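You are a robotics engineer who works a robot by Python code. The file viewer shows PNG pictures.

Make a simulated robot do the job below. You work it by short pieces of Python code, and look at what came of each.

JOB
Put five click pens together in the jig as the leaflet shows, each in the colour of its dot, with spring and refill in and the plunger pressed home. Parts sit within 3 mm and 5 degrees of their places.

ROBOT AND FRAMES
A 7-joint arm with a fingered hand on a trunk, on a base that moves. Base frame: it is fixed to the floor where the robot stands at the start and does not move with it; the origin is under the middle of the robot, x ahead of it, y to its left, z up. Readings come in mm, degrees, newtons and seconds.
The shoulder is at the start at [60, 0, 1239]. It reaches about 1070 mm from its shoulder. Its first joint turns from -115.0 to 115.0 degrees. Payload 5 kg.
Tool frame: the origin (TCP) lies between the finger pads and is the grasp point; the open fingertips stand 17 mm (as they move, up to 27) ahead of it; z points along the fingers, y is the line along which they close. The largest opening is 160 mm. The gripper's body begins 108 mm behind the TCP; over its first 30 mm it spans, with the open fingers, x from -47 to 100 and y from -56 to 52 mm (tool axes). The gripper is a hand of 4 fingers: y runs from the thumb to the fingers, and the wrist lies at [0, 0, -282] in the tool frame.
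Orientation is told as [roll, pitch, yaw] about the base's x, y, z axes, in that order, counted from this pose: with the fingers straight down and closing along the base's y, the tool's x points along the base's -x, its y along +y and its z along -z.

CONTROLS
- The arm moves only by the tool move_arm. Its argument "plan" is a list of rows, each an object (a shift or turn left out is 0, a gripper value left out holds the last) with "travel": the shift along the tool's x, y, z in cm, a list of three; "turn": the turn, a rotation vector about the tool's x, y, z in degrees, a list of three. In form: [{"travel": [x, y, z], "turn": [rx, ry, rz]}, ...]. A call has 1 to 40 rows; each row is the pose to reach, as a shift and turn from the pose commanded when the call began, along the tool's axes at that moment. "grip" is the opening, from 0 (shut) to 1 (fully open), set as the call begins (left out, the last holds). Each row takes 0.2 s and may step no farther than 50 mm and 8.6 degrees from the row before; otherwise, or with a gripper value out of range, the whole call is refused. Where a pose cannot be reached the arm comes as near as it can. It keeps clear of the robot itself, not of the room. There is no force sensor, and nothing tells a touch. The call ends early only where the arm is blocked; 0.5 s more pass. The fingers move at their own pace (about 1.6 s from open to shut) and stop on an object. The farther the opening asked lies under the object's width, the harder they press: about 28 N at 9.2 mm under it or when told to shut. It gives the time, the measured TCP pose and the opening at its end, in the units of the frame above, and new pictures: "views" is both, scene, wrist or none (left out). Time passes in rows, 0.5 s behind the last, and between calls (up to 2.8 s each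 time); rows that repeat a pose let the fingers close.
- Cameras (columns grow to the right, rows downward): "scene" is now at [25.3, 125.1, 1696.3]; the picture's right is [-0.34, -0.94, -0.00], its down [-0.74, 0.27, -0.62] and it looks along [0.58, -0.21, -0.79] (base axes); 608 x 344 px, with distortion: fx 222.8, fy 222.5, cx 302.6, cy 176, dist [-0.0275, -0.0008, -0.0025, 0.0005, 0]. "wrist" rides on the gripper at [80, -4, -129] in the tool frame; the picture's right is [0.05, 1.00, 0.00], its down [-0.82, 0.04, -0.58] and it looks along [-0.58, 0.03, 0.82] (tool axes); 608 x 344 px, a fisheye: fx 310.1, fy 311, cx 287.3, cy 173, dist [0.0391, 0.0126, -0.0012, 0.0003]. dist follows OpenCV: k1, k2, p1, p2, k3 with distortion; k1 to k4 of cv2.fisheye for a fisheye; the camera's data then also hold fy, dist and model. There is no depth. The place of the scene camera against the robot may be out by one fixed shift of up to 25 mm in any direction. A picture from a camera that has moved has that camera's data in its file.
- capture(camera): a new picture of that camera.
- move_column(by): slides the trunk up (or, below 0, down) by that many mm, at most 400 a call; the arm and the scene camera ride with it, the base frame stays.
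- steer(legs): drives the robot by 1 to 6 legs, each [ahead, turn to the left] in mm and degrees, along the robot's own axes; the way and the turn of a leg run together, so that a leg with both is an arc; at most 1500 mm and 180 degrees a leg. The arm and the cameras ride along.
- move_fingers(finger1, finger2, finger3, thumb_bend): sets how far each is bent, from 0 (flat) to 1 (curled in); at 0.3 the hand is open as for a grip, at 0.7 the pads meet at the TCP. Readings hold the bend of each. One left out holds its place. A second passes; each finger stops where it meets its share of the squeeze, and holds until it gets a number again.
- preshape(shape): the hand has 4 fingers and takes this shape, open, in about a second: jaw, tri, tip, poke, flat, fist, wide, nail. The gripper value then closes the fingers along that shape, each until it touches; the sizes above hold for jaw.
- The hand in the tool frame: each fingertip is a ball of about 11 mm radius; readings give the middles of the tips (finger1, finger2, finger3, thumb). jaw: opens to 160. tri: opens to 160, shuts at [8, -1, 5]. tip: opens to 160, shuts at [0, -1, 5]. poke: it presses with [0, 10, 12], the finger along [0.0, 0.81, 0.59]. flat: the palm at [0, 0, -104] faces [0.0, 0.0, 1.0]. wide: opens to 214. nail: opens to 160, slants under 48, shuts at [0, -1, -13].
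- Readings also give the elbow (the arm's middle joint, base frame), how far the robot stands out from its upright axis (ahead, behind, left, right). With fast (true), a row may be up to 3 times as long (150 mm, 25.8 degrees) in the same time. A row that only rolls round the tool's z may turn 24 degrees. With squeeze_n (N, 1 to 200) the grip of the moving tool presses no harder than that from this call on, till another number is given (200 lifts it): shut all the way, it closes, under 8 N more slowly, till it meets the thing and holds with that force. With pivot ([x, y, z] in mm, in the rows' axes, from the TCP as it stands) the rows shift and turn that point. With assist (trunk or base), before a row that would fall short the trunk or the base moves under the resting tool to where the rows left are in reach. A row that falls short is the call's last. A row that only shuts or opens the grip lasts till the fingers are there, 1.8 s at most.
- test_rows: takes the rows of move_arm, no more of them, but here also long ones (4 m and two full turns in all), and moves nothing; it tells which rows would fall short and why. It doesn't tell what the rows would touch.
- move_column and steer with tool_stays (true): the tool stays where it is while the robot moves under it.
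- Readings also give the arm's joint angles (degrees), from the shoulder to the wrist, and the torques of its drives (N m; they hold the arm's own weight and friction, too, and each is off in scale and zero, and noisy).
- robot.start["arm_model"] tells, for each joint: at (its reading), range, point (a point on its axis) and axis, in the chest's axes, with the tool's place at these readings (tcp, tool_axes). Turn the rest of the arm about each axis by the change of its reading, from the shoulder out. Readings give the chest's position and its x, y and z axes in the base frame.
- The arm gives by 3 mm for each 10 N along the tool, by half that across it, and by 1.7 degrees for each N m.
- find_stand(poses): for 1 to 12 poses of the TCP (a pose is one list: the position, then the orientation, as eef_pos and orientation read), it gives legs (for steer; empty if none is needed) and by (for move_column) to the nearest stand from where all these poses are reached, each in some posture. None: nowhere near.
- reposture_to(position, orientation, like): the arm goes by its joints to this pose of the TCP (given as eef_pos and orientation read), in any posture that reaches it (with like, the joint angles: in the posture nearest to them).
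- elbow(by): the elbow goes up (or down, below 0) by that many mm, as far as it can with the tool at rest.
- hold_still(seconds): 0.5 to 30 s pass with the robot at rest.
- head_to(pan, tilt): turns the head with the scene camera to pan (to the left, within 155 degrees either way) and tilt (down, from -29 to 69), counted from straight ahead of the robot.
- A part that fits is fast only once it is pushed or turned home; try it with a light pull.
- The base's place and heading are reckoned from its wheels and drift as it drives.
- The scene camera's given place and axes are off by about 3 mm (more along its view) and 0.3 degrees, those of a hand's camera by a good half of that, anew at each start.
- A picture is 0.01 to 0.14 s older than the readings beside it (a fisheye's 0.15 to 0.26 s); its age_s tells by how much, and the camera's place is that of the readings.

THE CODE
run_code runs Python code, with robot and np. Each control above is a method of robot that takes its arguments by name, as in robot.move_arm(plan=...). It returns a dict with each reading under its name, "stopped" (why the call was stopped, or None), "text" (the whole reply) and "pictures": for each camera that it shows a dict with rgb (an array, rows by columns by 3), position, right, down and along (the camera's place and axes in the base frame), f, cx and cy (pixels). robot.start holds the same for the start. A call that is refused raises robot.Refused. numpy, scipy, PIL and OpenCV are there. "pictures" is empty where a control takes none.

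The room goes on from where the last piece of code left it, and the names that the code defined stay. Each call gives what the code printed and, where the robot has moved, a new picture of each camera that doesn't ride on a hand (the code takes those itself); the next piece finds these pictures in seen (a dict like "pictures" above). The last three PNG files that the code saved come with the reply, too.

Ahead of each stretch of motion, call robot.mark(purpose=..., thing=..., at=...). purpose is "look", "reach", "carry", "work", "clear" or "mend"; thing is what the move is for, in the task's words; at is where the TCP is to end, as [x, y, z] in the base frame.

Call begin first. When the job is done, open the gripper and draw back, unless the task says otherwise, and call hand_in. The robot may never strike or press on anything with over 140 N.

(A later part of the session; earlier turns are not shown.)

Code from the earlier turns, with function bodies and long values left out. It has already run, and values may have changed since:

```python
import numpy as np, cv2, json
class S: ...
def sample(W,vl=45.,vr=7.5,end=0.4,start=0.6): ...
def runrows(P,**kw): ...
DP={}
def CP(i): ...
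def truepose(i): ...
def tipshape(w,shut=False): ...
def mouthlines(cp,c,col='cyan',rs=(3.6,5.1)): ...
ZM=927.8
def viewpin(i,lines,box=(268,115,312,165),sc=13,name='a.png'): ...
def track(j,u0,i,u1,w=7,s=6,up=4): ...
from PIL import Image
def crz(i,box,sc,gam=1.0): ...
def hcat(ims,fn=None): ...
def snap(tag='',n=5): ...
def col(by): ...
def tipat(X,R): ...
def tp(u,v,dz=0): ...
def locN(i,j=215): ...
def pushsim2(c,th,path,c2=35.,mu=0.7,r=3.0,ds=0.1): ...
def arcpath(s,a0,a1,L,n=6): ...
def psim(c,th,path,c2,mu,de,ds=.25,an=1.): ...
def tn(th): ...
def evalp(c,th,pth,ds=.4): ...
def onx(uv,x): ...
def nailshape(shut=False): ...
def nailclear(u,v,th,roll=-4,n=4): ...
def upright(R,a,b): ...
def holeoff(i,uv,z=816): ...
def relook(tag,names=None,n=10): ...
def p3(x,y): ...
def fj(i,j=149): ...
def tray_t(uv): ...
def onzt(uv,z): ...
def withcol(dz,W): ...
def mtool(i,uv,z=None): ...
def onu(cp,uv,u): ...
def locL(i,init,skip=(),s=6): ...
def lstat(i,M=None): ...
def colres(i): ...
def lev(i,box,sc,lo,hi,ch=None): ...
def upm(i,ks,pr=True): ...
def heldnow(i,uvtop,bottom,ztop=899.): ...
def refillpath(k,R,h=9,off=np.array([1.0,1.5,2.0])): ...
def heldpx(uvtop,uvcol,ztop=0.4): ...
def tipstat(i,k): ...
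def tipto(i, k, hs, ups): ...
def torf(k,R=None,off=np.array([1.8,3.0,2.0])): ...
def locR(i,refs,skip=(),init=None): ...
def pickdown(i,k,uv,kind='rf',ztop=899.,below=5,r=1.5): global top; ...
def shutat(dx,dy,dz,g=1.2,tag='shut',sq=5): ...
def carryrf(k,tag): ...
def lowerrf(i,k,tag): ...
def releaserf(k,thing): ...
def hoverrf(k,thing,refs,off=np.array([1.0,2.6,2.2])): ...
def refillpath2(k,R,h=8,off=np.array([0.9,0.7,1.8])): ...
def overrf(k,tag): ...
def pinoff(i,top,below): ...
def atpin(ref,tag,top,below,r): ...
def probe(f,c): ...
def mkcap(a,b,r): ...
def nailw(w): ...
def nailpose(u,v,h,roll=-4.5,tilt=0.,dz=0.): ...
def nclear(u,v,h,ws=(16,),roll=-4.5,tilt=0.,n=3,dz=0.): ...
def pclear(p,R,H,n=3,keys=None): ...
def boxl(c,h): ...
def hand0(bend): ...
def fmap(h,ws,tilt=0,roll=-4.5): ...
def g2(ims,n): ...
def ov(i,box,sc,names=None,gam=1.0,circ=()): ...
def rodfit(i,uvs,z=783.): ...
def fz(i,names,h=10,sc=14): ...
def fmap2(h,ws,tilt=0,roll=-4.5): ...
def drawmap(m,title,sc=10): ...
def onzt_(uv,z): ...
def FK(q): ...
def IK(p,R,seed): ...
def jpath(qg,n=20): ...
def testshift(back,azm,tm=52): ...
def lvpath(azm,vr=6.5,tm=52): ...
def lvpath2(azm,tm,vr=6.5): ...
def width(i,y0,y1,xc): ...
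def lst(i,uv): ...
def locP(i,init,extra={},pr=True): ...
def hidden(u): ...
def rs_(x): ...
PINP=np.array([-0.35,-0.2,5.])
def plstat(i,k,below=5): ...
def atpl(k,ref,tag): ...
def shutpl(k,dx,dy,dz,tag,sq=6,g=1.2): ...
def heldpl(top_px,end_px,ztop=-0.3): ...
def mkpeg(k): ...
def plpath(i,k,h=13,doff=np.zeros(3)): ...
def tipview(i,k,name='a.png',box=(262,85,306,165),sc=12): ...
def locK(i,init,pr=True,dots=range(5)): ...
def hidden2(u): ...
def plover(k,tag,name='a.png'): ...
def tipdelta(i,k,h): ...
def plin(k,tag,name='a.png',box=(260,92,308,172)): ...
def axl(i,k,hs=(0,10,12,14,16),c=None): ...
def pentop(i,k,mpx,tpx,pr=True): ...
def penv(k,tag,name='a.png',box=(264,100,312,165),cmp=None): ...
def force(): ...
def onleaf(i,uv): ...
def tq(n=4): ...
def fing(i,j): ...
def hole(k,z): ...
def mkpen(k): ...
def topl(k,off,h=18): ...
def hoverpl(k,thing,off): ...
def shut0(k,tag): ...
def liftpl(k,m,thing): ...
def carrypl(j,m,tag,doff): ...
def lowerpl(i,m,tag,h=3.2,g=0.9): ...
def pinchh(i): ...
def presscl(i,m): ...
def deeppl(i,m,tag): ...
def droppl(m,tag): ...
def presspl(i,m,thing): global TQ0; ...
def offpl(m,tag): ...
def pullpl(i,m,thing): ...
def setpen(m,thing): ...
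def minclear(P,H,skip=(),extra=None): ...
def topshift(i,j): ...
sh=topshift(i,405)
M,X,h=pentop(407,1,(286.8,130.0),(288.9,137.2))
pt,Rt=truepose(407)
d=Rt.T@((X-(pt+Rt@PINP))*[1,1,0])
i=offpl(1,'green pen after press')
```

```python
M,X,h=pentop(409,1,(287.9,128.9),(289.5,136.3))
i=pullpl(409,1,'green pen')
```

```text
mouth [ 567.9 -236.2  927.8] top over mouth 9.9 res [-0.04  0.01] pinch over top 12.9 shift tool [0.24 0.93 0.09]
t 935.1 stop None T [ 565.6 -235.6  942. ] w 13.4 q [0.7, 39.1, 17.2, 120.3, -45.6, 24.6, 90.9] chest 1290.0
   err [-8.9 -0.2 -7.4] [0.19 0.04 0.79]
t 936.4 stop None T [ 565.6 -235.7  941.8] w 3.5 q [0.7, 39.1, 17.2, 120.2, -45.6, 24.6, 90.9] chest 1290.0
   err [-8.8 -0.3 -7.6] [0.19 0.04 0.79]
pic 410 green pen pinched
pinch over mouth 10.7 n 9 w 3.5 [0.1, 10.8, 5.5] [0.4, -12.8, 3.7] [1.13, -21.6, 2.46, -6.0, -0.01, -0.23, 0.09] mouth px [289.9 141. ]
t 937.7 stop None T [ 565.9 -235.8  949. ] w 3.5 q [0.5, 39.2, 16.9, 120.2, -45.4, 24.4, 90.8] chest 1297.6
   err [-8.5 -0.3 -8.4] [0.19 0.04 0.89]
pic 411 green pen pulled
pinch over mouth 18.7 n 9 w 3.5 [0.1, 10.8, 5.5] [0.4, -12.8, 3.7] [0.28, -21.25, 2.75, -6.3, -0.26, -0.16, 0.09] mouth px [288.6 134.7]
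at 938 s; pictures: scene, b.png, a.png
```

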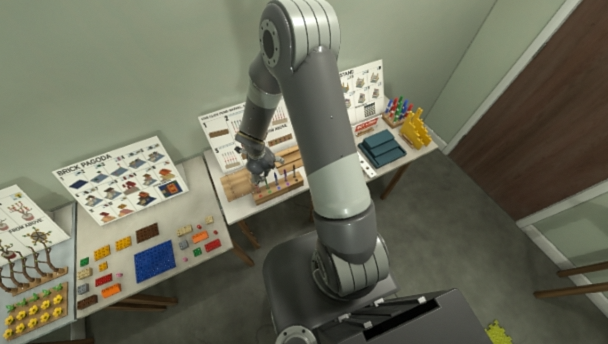

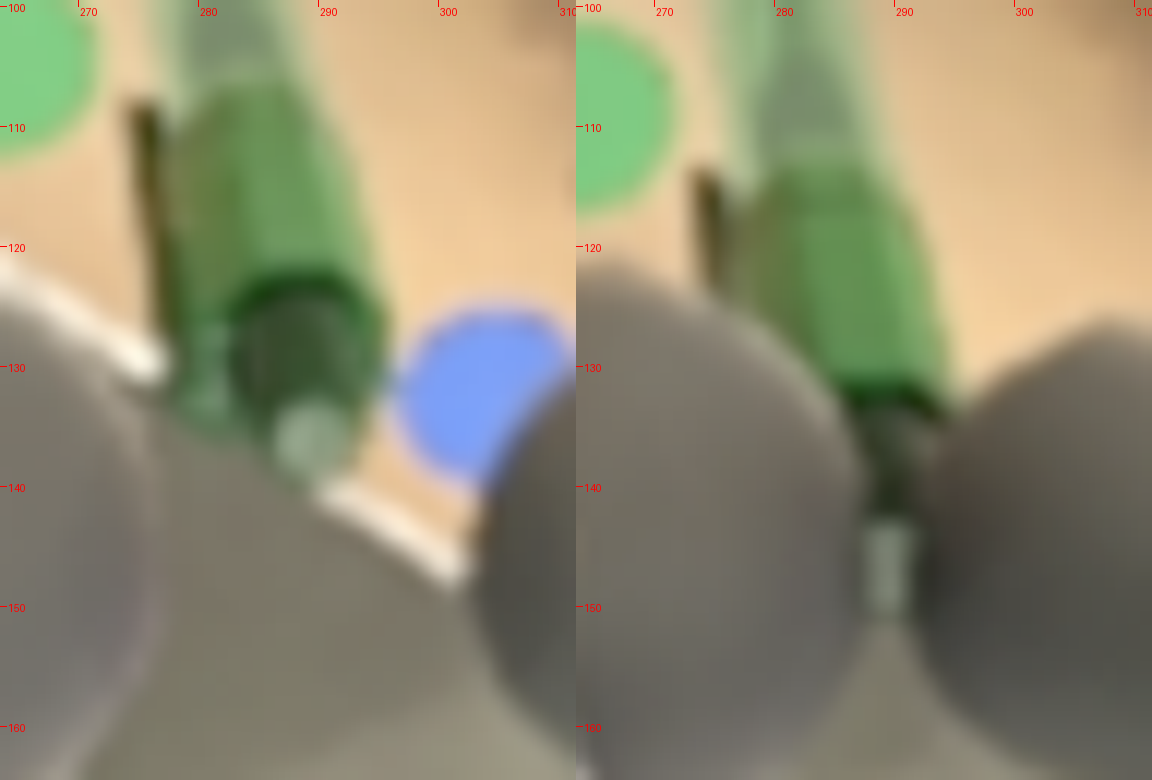

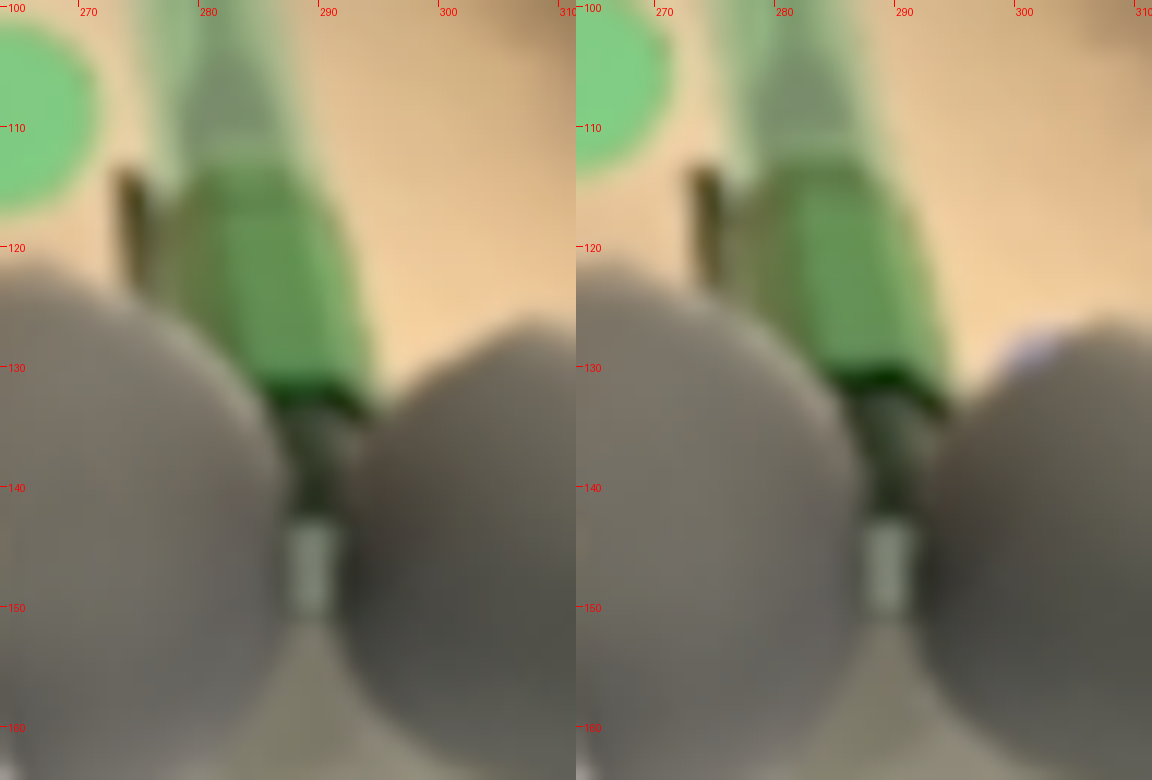

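```python
i=setpen(1,'green pen')
hcat([crz(m,(268,100,304,158),12,0.7) for m in (366,383,397,i)],'b.png')
print(truepose(398)[0]-S.pics[398]['cmd'][0],truepose(402)[0]-S.pics[402]['cmd'][0],truepose(403)[0]-S.pics[403]['cmd'][0])
```

```text
t 939.0 stop None T [ 565.4 -236.2  941.1] w 3.5 q [0.5, 39.2, 17.0, 120.2, -45.4, 24.5, 90.7] chest 1289.5
   err [-9.  -0.8 -7.8] [0.12 0.11 0.79]
t 940.3 stop None T [ 565.5 -236.2  940.7] w 13.8 q [0.5, 39.2, 17.0, 120.2, -45.4, 24.4, 90.8] chest 1289.6
   err [-8.9 -0.8 -8.2] [0.05 0.04 0.89]
pic 412 green pen released
pinch 10.7
off [-6.7  0.1 -5.4]
[-4.42 -0.88 -6.8 ] [-3.43  1.58 -6.29] [-7.1  -0.57 -6.08]
at 941 s; pictures: scene, a.png, b.png
```

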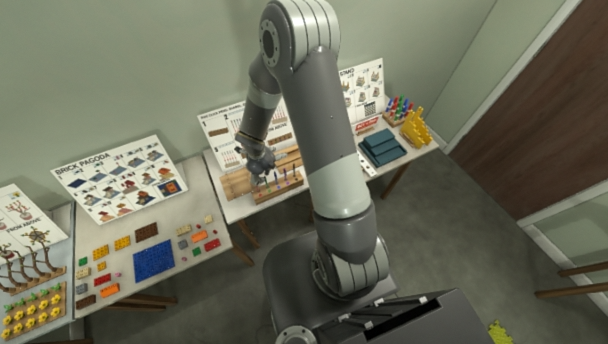

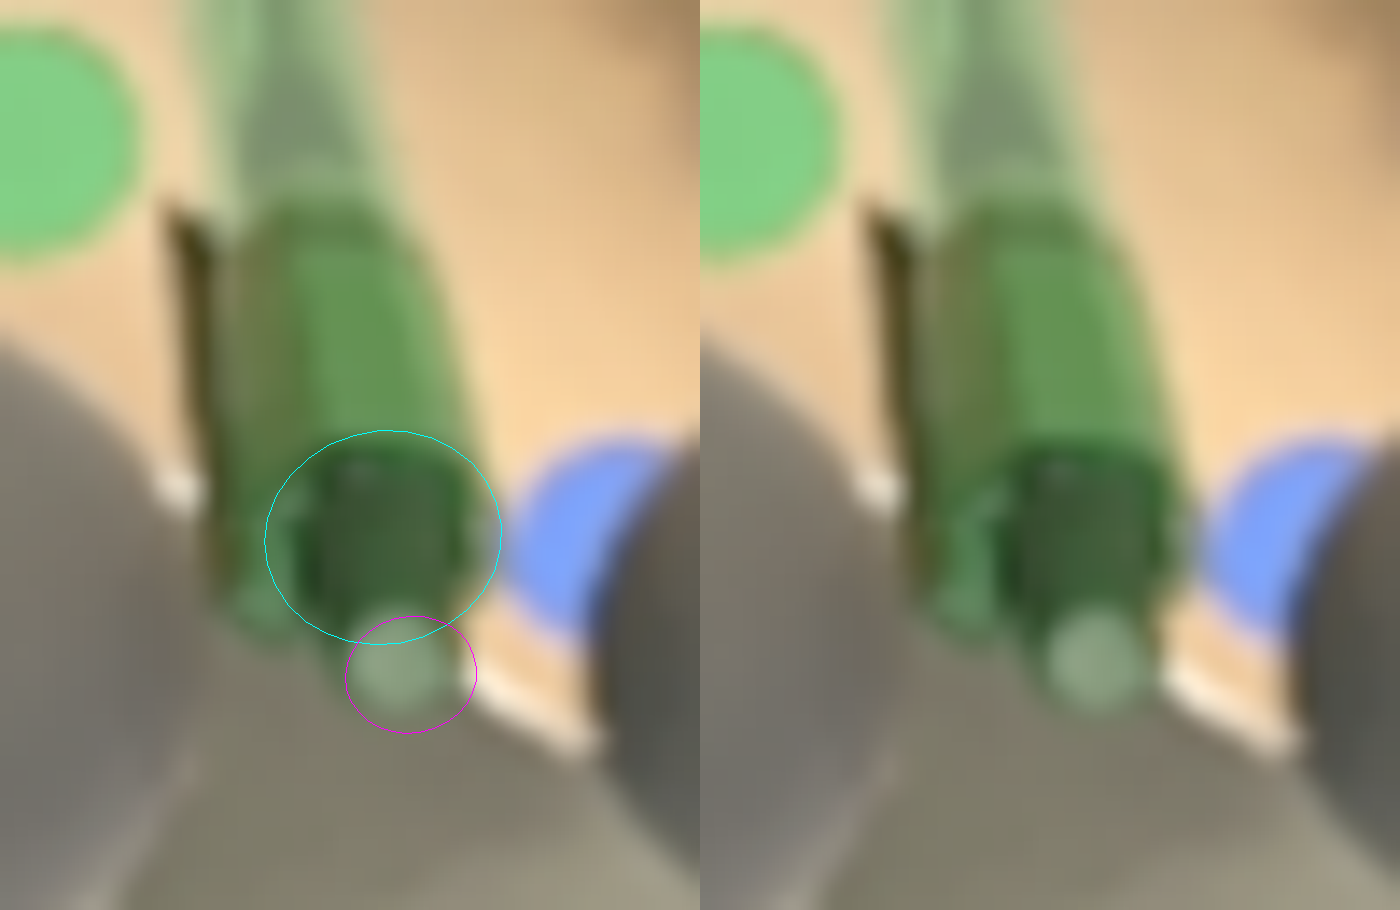

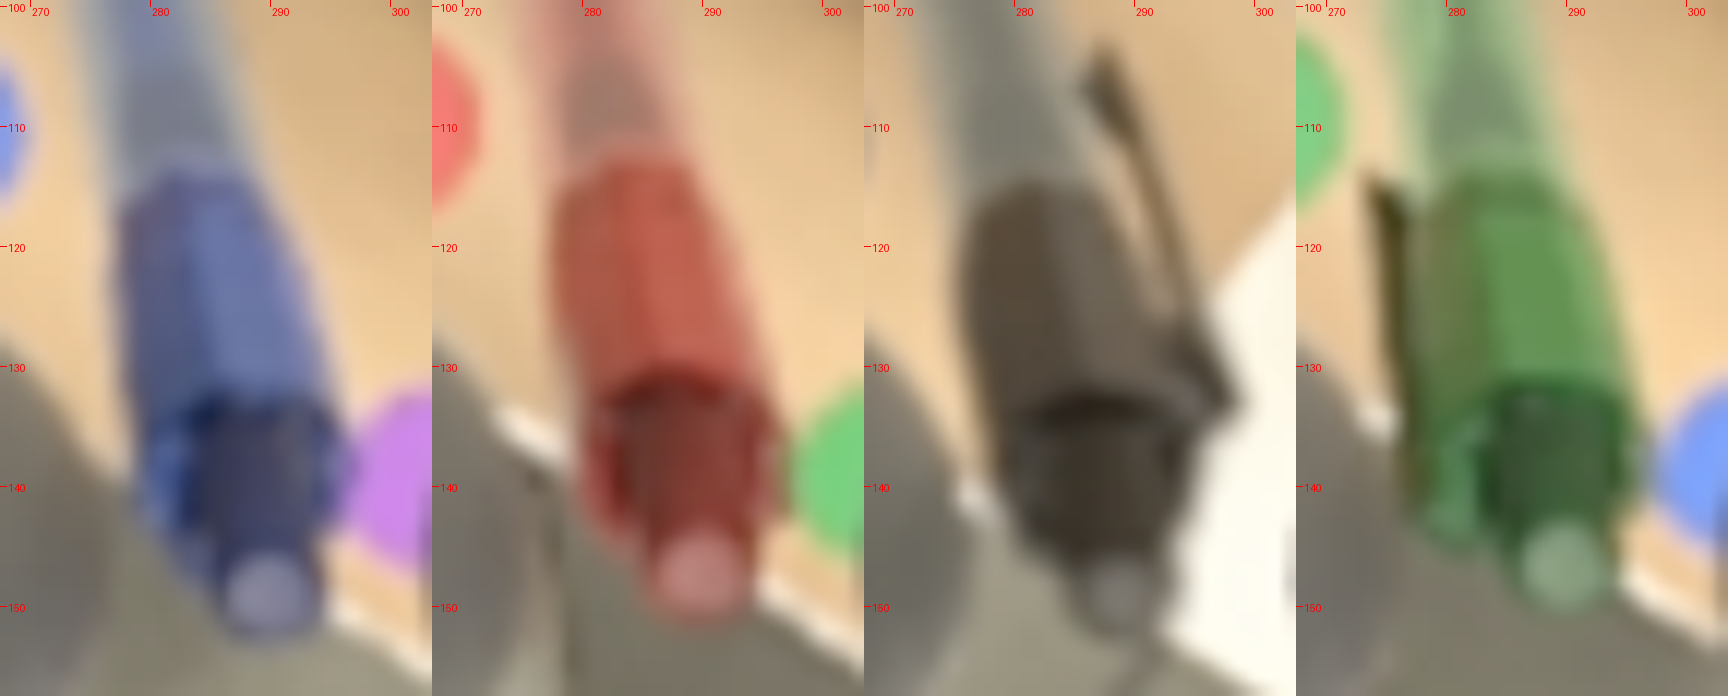

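```python
robot.mark(purpose='work',thing='green plunger',at=[float(x) for x in hole(1,ZM+45)])
runrows([(S.p,S.R)],grip=1.2/160,squeeze_n=6);S.last=robot.hold_still(seconds=0.6)
j=penv(1,'green pen pinched 2',name='b.png')
col(30);S.last=robot.hold_still(seconds=1.0)
i=penv(1,'green pen pulled 2',box=(258,60,312,165))
```

```text
t 941.9 stop None T [ 565.5 -236.2  940.8] w 1.6 q [0.5, 39.2, 17.0, 120.2, -45.4, 24.4, 90.8] chest 1289.6
   err [-8.8 -0.8 -8.1] [0.05 0.04 0.89]
pic 413 green pen pinched 2
pinch over mouth 10.8 n 9 w 0.8 [0.8, 9.1, 5.8] [0.7, -14.0, 4.1] [0.61, -20.85, 1.57, -6.32, -0.09, -0.24, 0.1] mouth px [288.8 138.2]
t 943.6 stop None T [ 566.  -236.1  970.9] w 0.7 q [0.6, 39.1, 17.1, 120.2, -45.3, 24.6, 90.6] chest 1318.2
   err [-8.4 -0.6 -8. ] [0.19 0.04 0.69]
pic 414 green pen pulled 2
pinch over mouth 40.1 n 9 w 0.7 [0.8, 9.1, 5.8] [0.7, -14.0, 4.1] [0.54, -20.72, 3.0, -6.54, -0.02, -0.25, 0.2] mouth px [284.9 118.1]
at 945 s; pictures: scene, b.png, a.png
```

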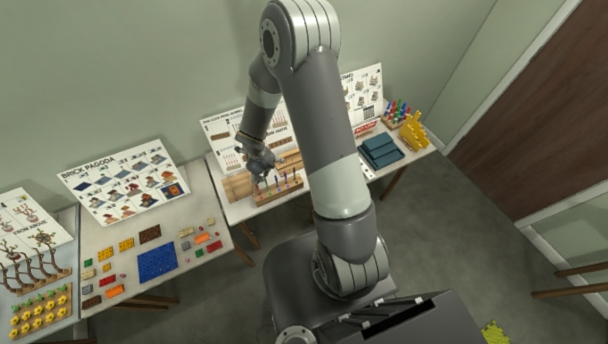

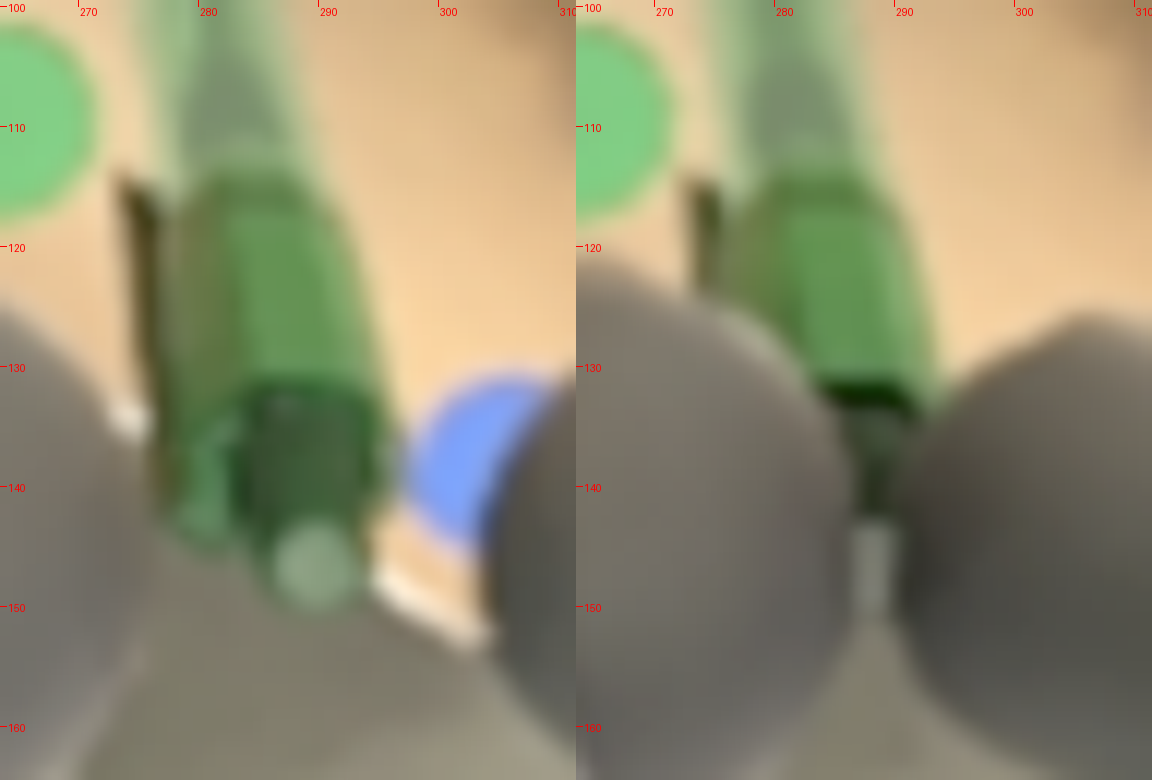

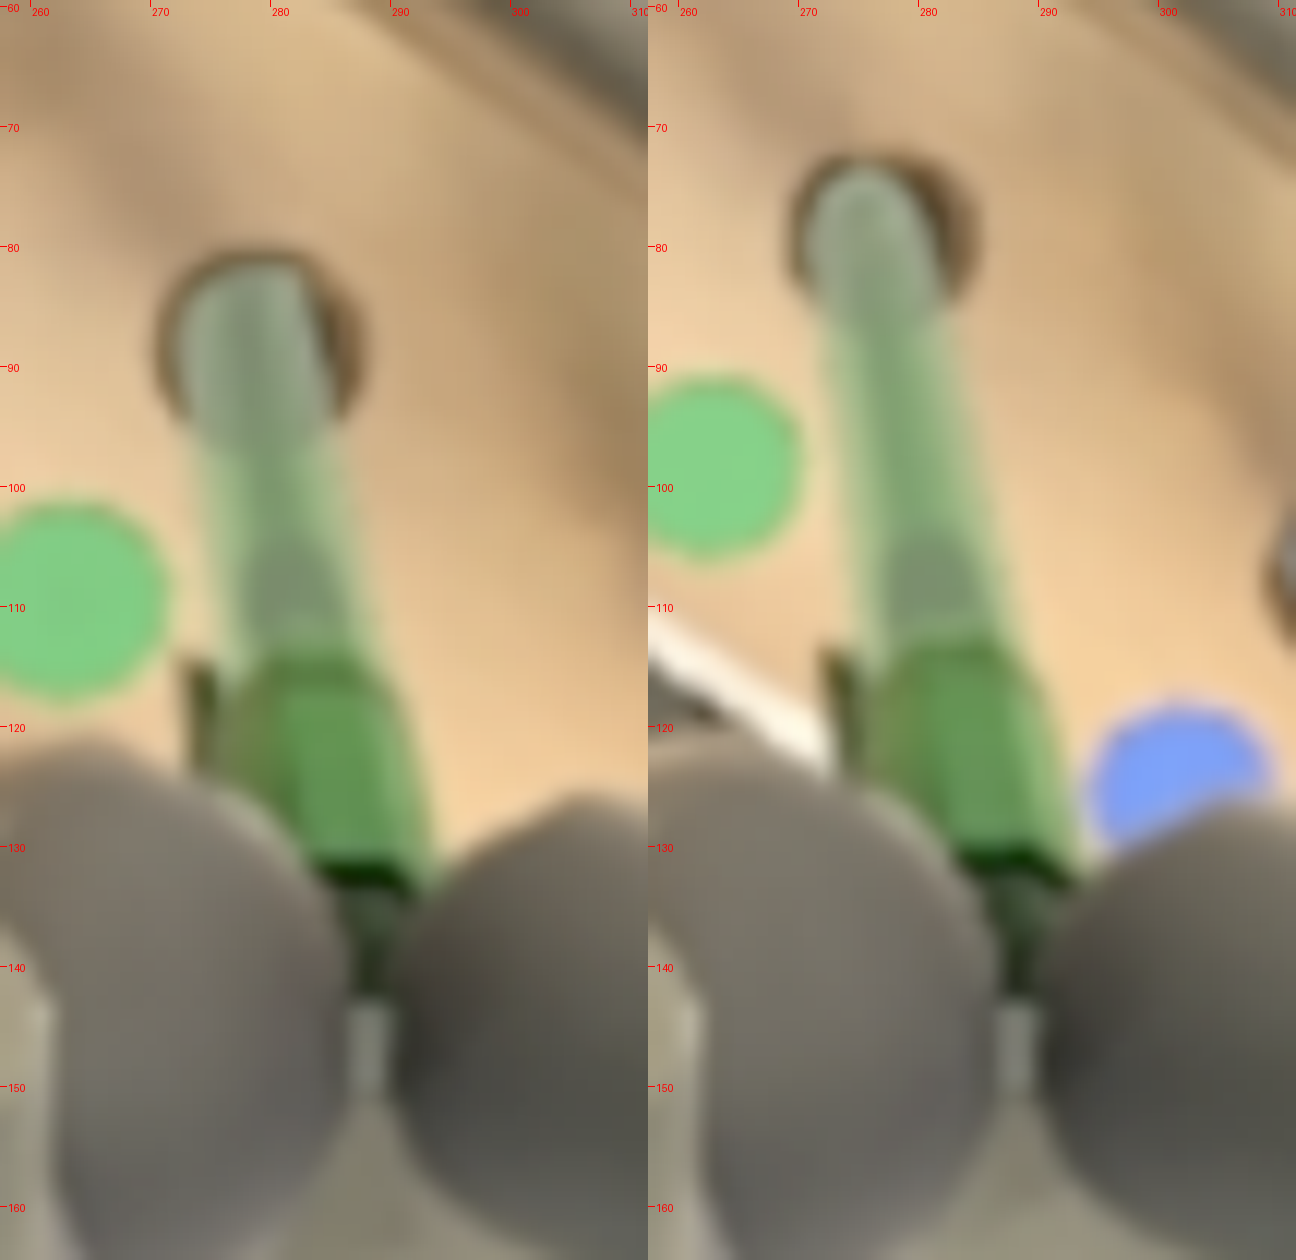

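```python
col(9);S.last=robot.hold_still(seconds=1.5)
i=penv(1,'green pen pulled 3',box=(258,60,312,165))
print([track(414,np.array(u,float),i,np.array(u,float),w=5,s=4,up=8) for u in ((288,132),(282,113),(288,147))])
```

```text
t 945.4 stop None T [ 564.9 -236.5  979. ] w 0.7 q [0.5, 39.1, 16.9, 120.2, -45.2, 24.4, 90.5] chest 1328.0
   err [-9.4 -1.2 -8.9] [-0.02  0.11  0.79]
pic 415 green pen pulled 3
pinch over mouth 49.6 n 9 w 0.7 [0.8, 9.1, 5.8] [0.7, -14.0, 4.1] [0.08, -21.3, 2.56, -7.12, -0.05, -0.21, 0.19] mouth px [283.2 111.5]
[(array([288.12, 132.  ]), np.float32(0.99164104)), (array([281.75, 113.12]), np.float32(0.98697436)), (array([288., 147.]), np.float32(0.997271))]
at 947 s; pictures: scene, a.png
```

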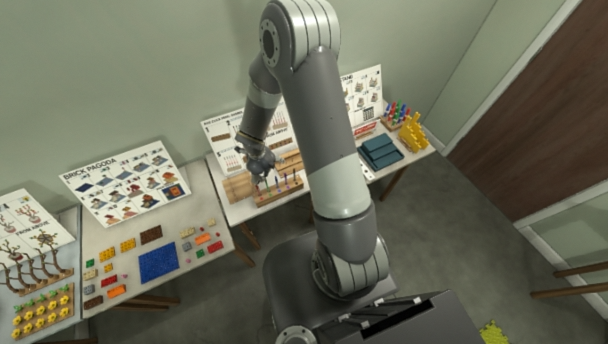

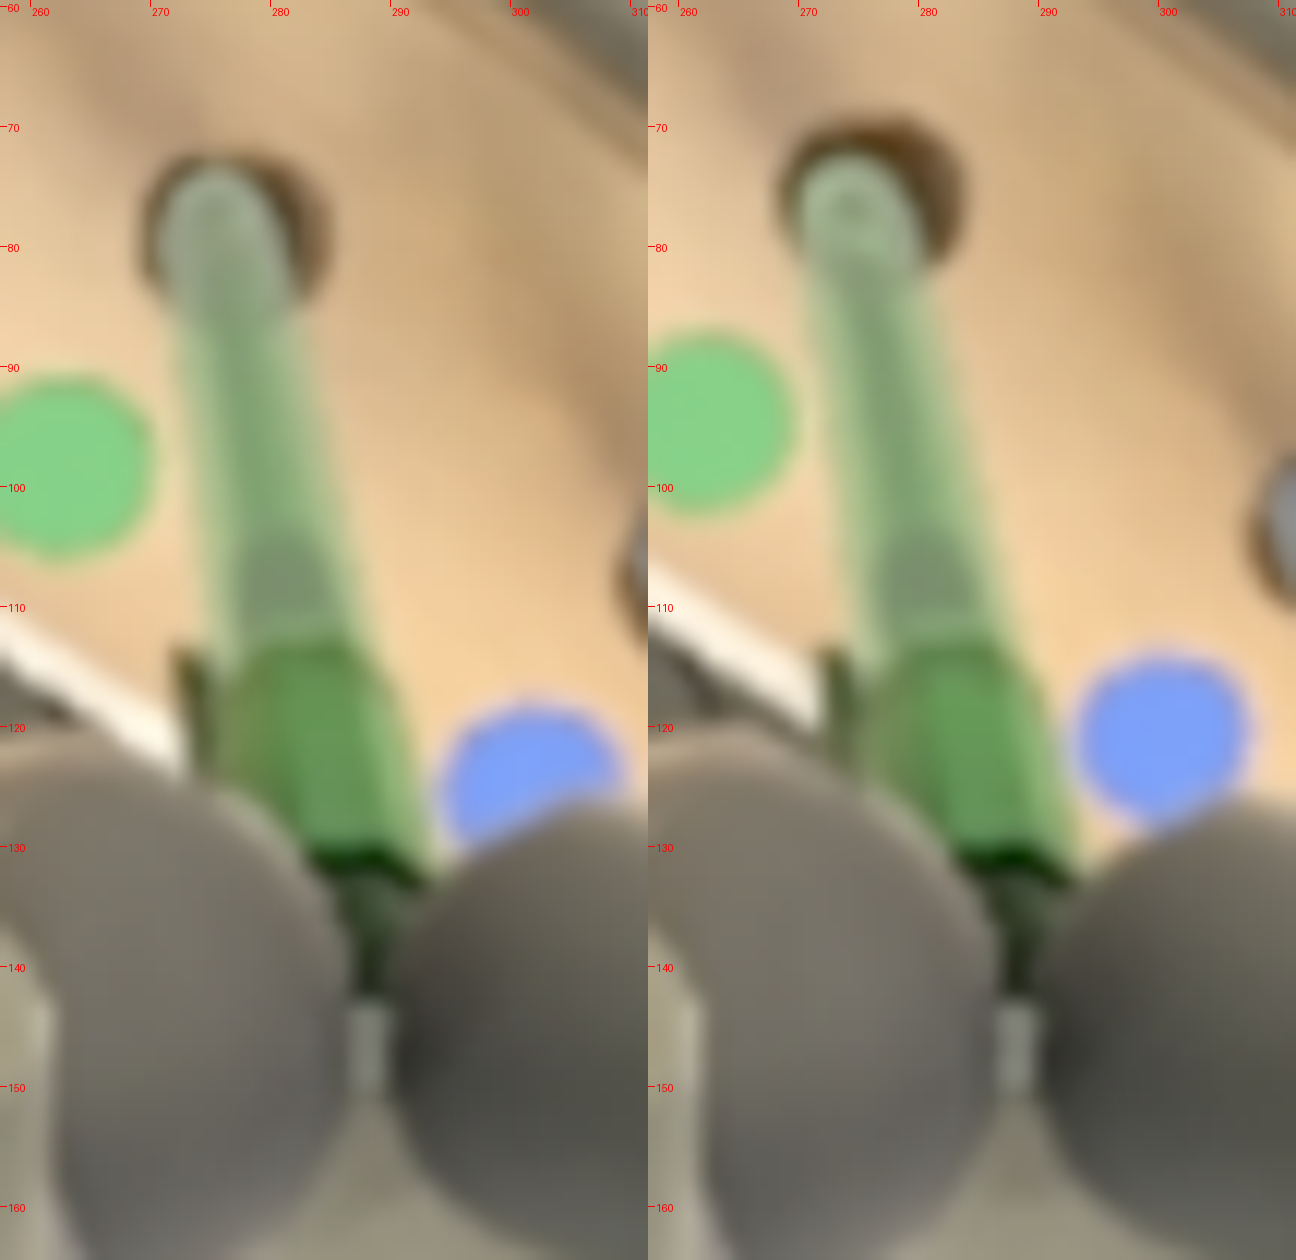

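```python
robot.mark(purpose='carry',thing='green pen',at=[float(x) for x in hole(1,ZM+15)])
col(-39.5);S.last=robot.hold_still(seconds=0.5)
j=penv(1,'green pen set 2',name='b.png',cmp=[413],box=(258,60,312,165))
if pinchh(j)<11.8:
    robot.mark(purpose='clear',thing='green pen',at=[float(x) for x in hole(1,ZM+40)])
    runrows([(S.p,S.R)],grip=14/160,squeeze_n=30);S.last=robot.hold_still(seconds=0.5)
    snap('green pen released 2',25);i=S.i;locK(i,DP[i-1],pr=False);S.off=truepose(i)[0]-S.p;print(S.off)
    viewpin(i,mouthlines(CP(i),hole(1,ZM),rs=(4.6,))+mouthlines(CP(i),hole(1,ZM+11.3),col='magenta',rs=(2.4,)),box=(262,100,312,165),sc=14)
```

```text
t 948.1 stop None T [ 565.4 -235.7  940.4] w 0.7 q [0.5, 39.2, 16.9, 120.2, -45.2, 24.4, 90.6] chest 1289.9
   err [-9.  -0.3 -8. ] [0.12 0.11 0.69]
pic 416 green pen set 2
pinch over mouth 10.1 n 9 w 0.7 [0.8, 9.1, 5.8] [0.7, -14.0, 4.1] [0.74, -20.55, 2.27, -6.13, -0.1, -0.11, 0.12] mouth px [288.7 138.3]
t 949.9 stop None T [ 565.6 -235.6  940.3] w 13.5 q [0.5, 39.2, 16.9, 120.2, -45.2, 24.4, 90.6] chest 1289.8
   err [-8.9 -0.2 -8.1] [0.12 0.11 0.89]
pic 417 green pen released 2
[-6.64 -0.11 -5.77]
at 950 s; pictures: scene, b.png, a.png
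```

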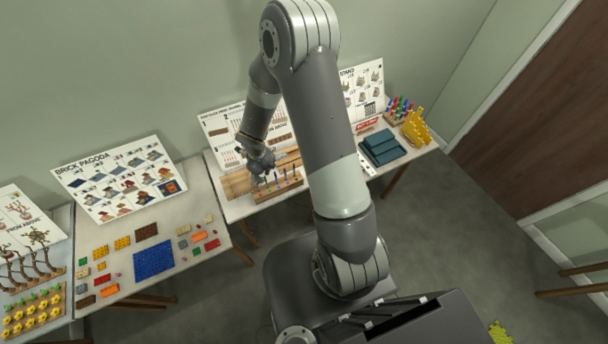

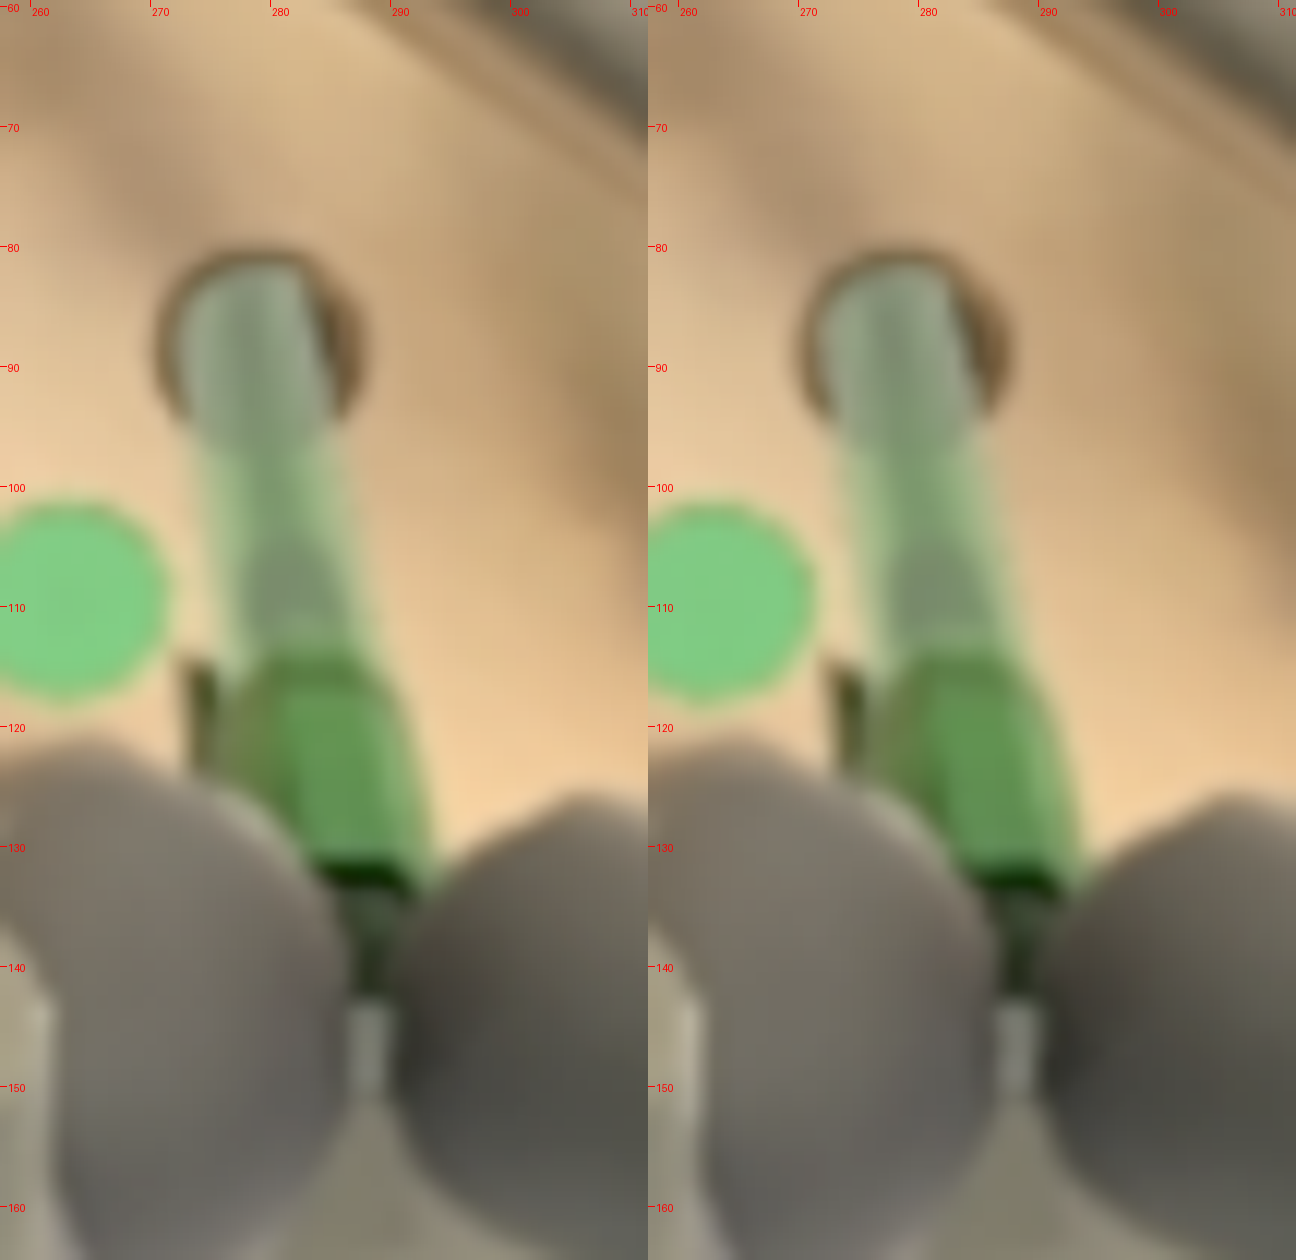

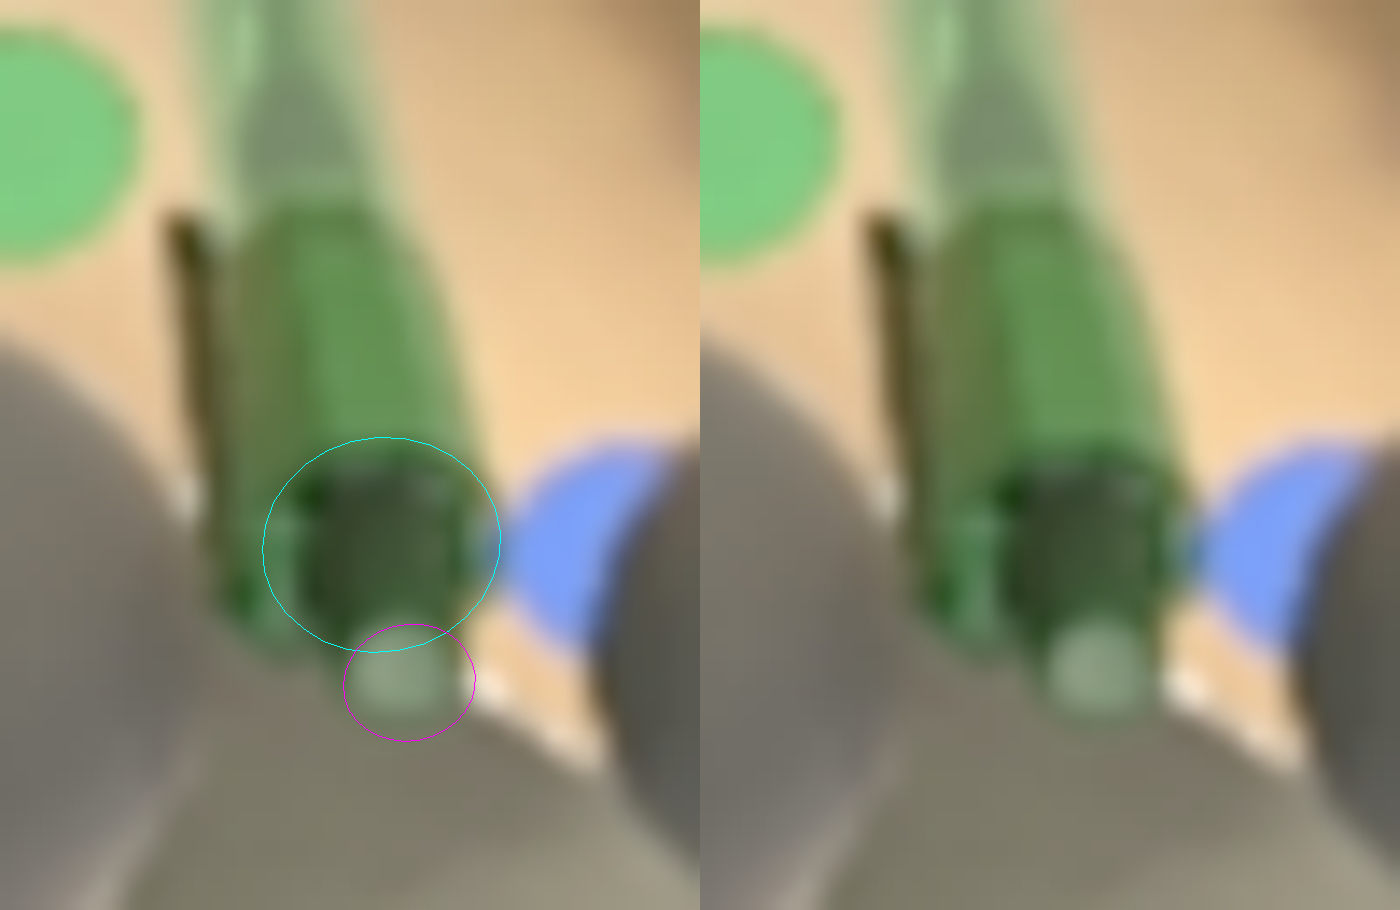

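```python
off=np.array([-4.3,-0.6,-6.3])
P=sample(topl(4,off),vl=28,start=0.35,end=0.3)
print(minclear(P,tipshape(14),skip=['pen1','bar1']),minclear(P,tipshape(14)))
assert minclear(P,tipshape(14),skip=['pen1','bar1'])>6 and minclear(P,tipshape(14))>3.3
i=hoverpl(4,'purple plunger',off)
```

```text
9.289276071808684 4.301105026874515
q range [  2.  37.  18.  85. -45.  26.  49.] [ 28.  62.  23. 121. -43.  39.  89.] max step [3.9 3.3 2.  3.8 0.9 2.2 4.6]
14 rows; nearest: [(4.3, 'pen1', 'f2tip', 0), (9.3, 'bar1', 'thtip', 0), (9.3, 'pl4', 'f2tip', 13), (15.3, 'pen0', 'thtip', 0)]
every row is in reach
[[574.0, -237.0, 962.0], [583.0, -254.0, 975.0], [595.0, -279.0, 976.0]]
t 953.6 stop None T [ 698.5 -493.   874.2] w 13.6 q [27.3, 62.0, 22.1, 85.1, -44.3, 38.6, 49.3] chest 1288.0
   err [-5.   0.9 -8. ] [-0.06 -0.07  0.81]
pic 418 hover pl4
loc 418 [ 3.19  0.14  2.9   0.15  0.07 -0.05] sd [0.22 0.29 0.67] res {'rf3b': [0.3, 0.3], 'rf4b': [-0.2, -0.3], 'rscrewL': [-0.5, -0.1]}
pinch above wanted 18.3 needed shift tool [-2.99  1.14 -0.13] top px [289.6 141.7]
at 954 s; pictures: scene, a.png, b.png
```

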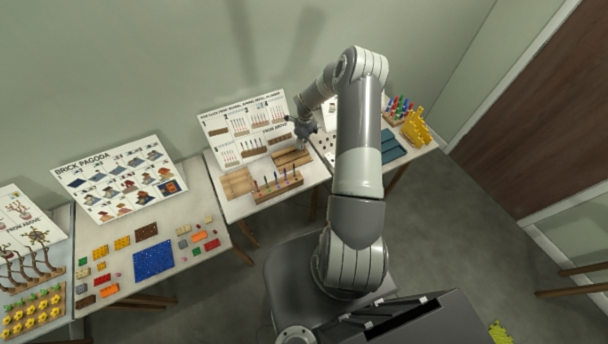

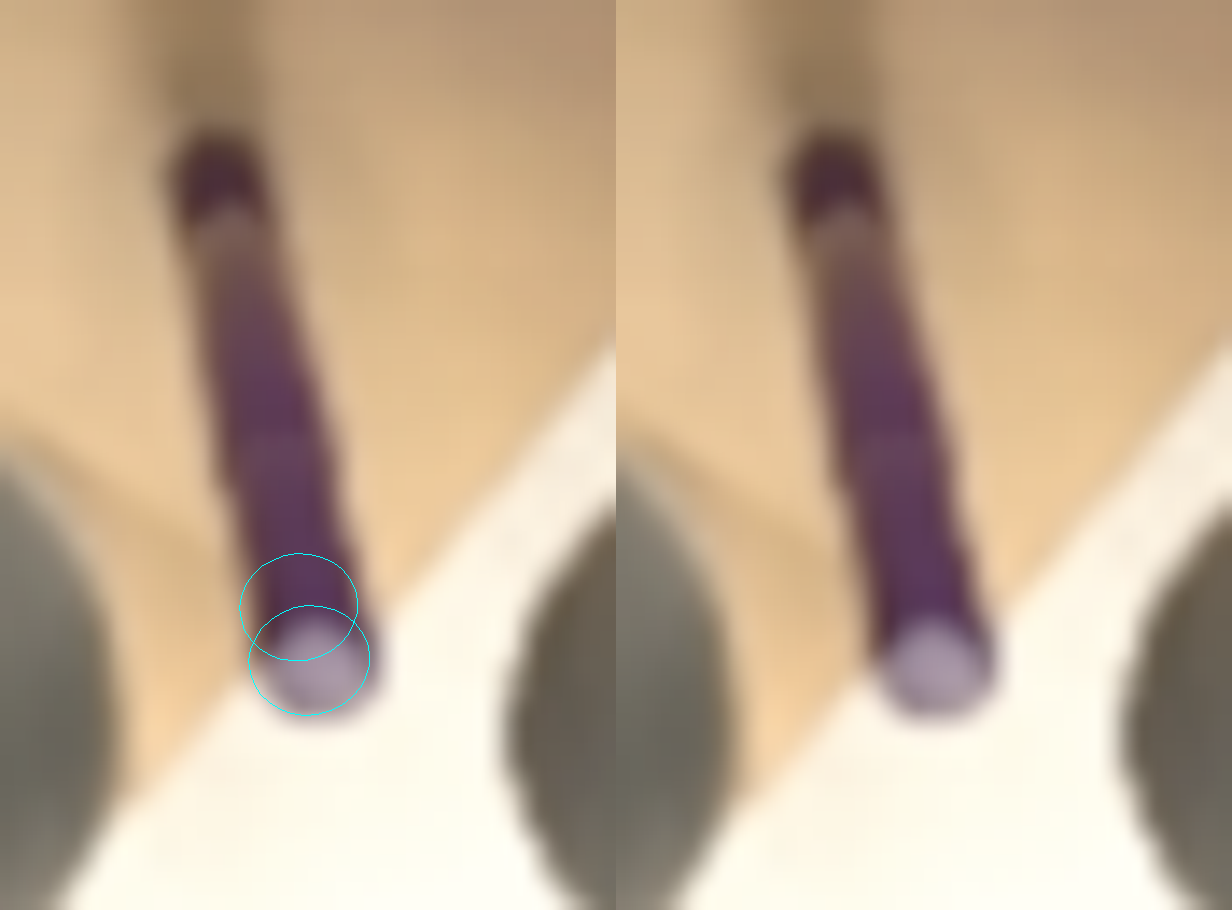

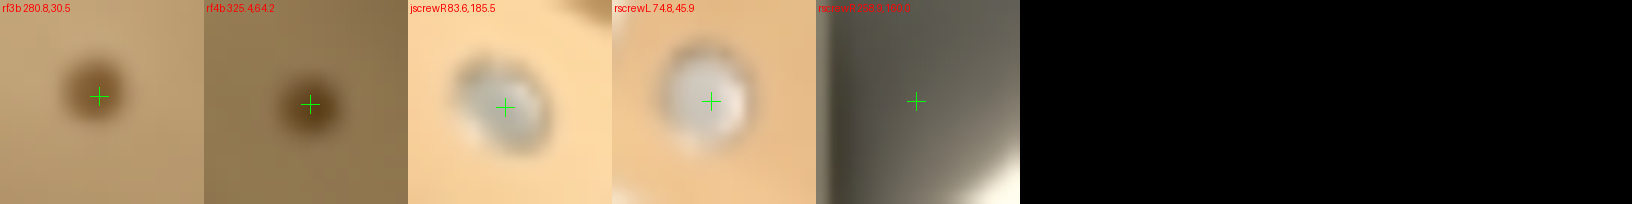

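```python
d=plstat(418,4);print(d)
g=0.85
runrows([(S.p+d*[g,g,.45],S.R),(S.p+d*[g,g,.85],S.R),(S.p+d*[g,g,1],S.R)]);S.last=robot.hold_still(seconds=0.5)
d=atpl(4,418,'at pl4')
```

```text
pinch above wanted 18.3 needed shift tool [-2.99  1.14 -0.13] top px [289.6 141.7]
[ -1.32  -2.91 -18.34]
t 955.0 stop None T [ 696.4 -496.3  857. ] w 13.6 q [27.1, 63.8, 21.3, 84.3, -44.4, 37.1, 49.6] chest 1288.0
   err [-5.3 -0.3 -6.9] [ 0.01 -0.28  0.9 ]
pic 419 at pl4
loc 419 [ 3.04  1.43  1.99  0.23  0.11 -0.06] sd [0.21 0.28 0.7 ] res {'rf4b': [-0.2, -0.5], 'rscrewL': [-0.6, -0.1], 'rf3b': [0.4, 0.6]}
pinch above wanted 1.8 needed shift tool [ 0.43 -0.84 -0.03] top px [288.9 149.8]
at 956 s; pictures: scene, a.png
```

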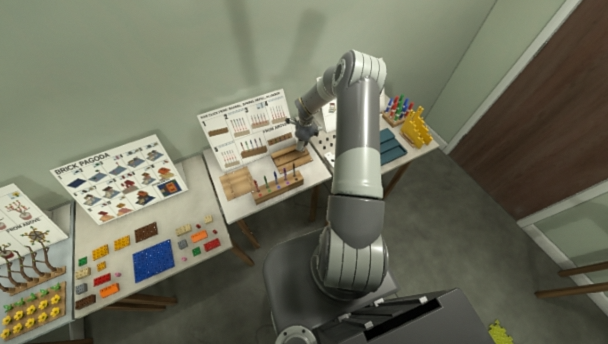

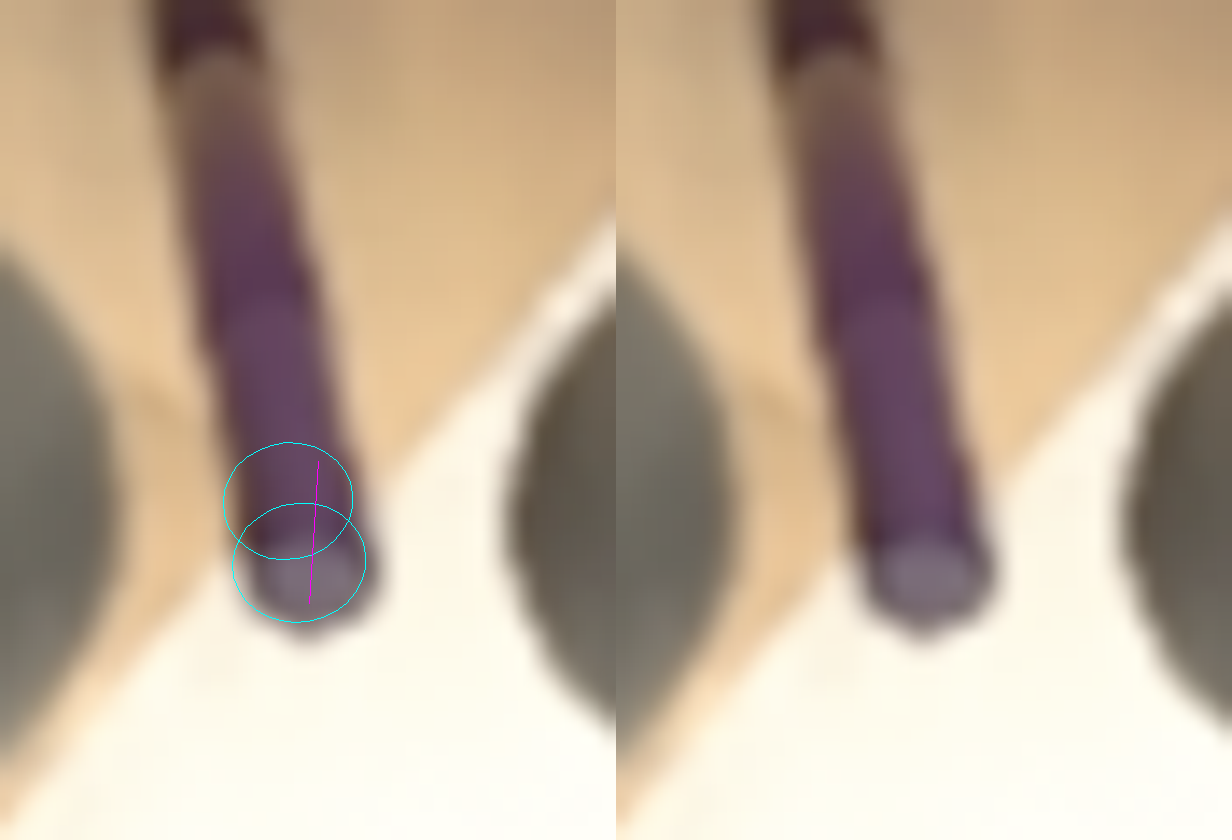

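```python
col(-3);S.last=robot.hold_still(seconds=0.5)
d=atpl(4,419,'at pl4 b')
```

```text
t 956.1 stop None T [ 696.4 -495.9  853.8] w 13.6 q [27.0, 64.1, 21.1, 84.2, -44.4, 36.9, 49.8] chest 1288.0
   err [ -5.4   0.1 -10.1] [ 0.01 -0.28  0.9 ]
pic 420 at pl4 b
loc 420 [2.34 1.62 1.84 0.3  0.1  0.03] sd [0.18 0.22 0.48] res {'rf4b': [-0.2, -0.4], 'jscrewR': [0.2, 0.1], 'rscrewL': [-0.8, -0.2], 'rf3b': [0.3, 0.4]}
pinch above wanted -2.0 needed shift tool [ 0.54 -1.04 -0.04] top px [289.1 153. ]
at 957 s; pictures: scene, a.png
```

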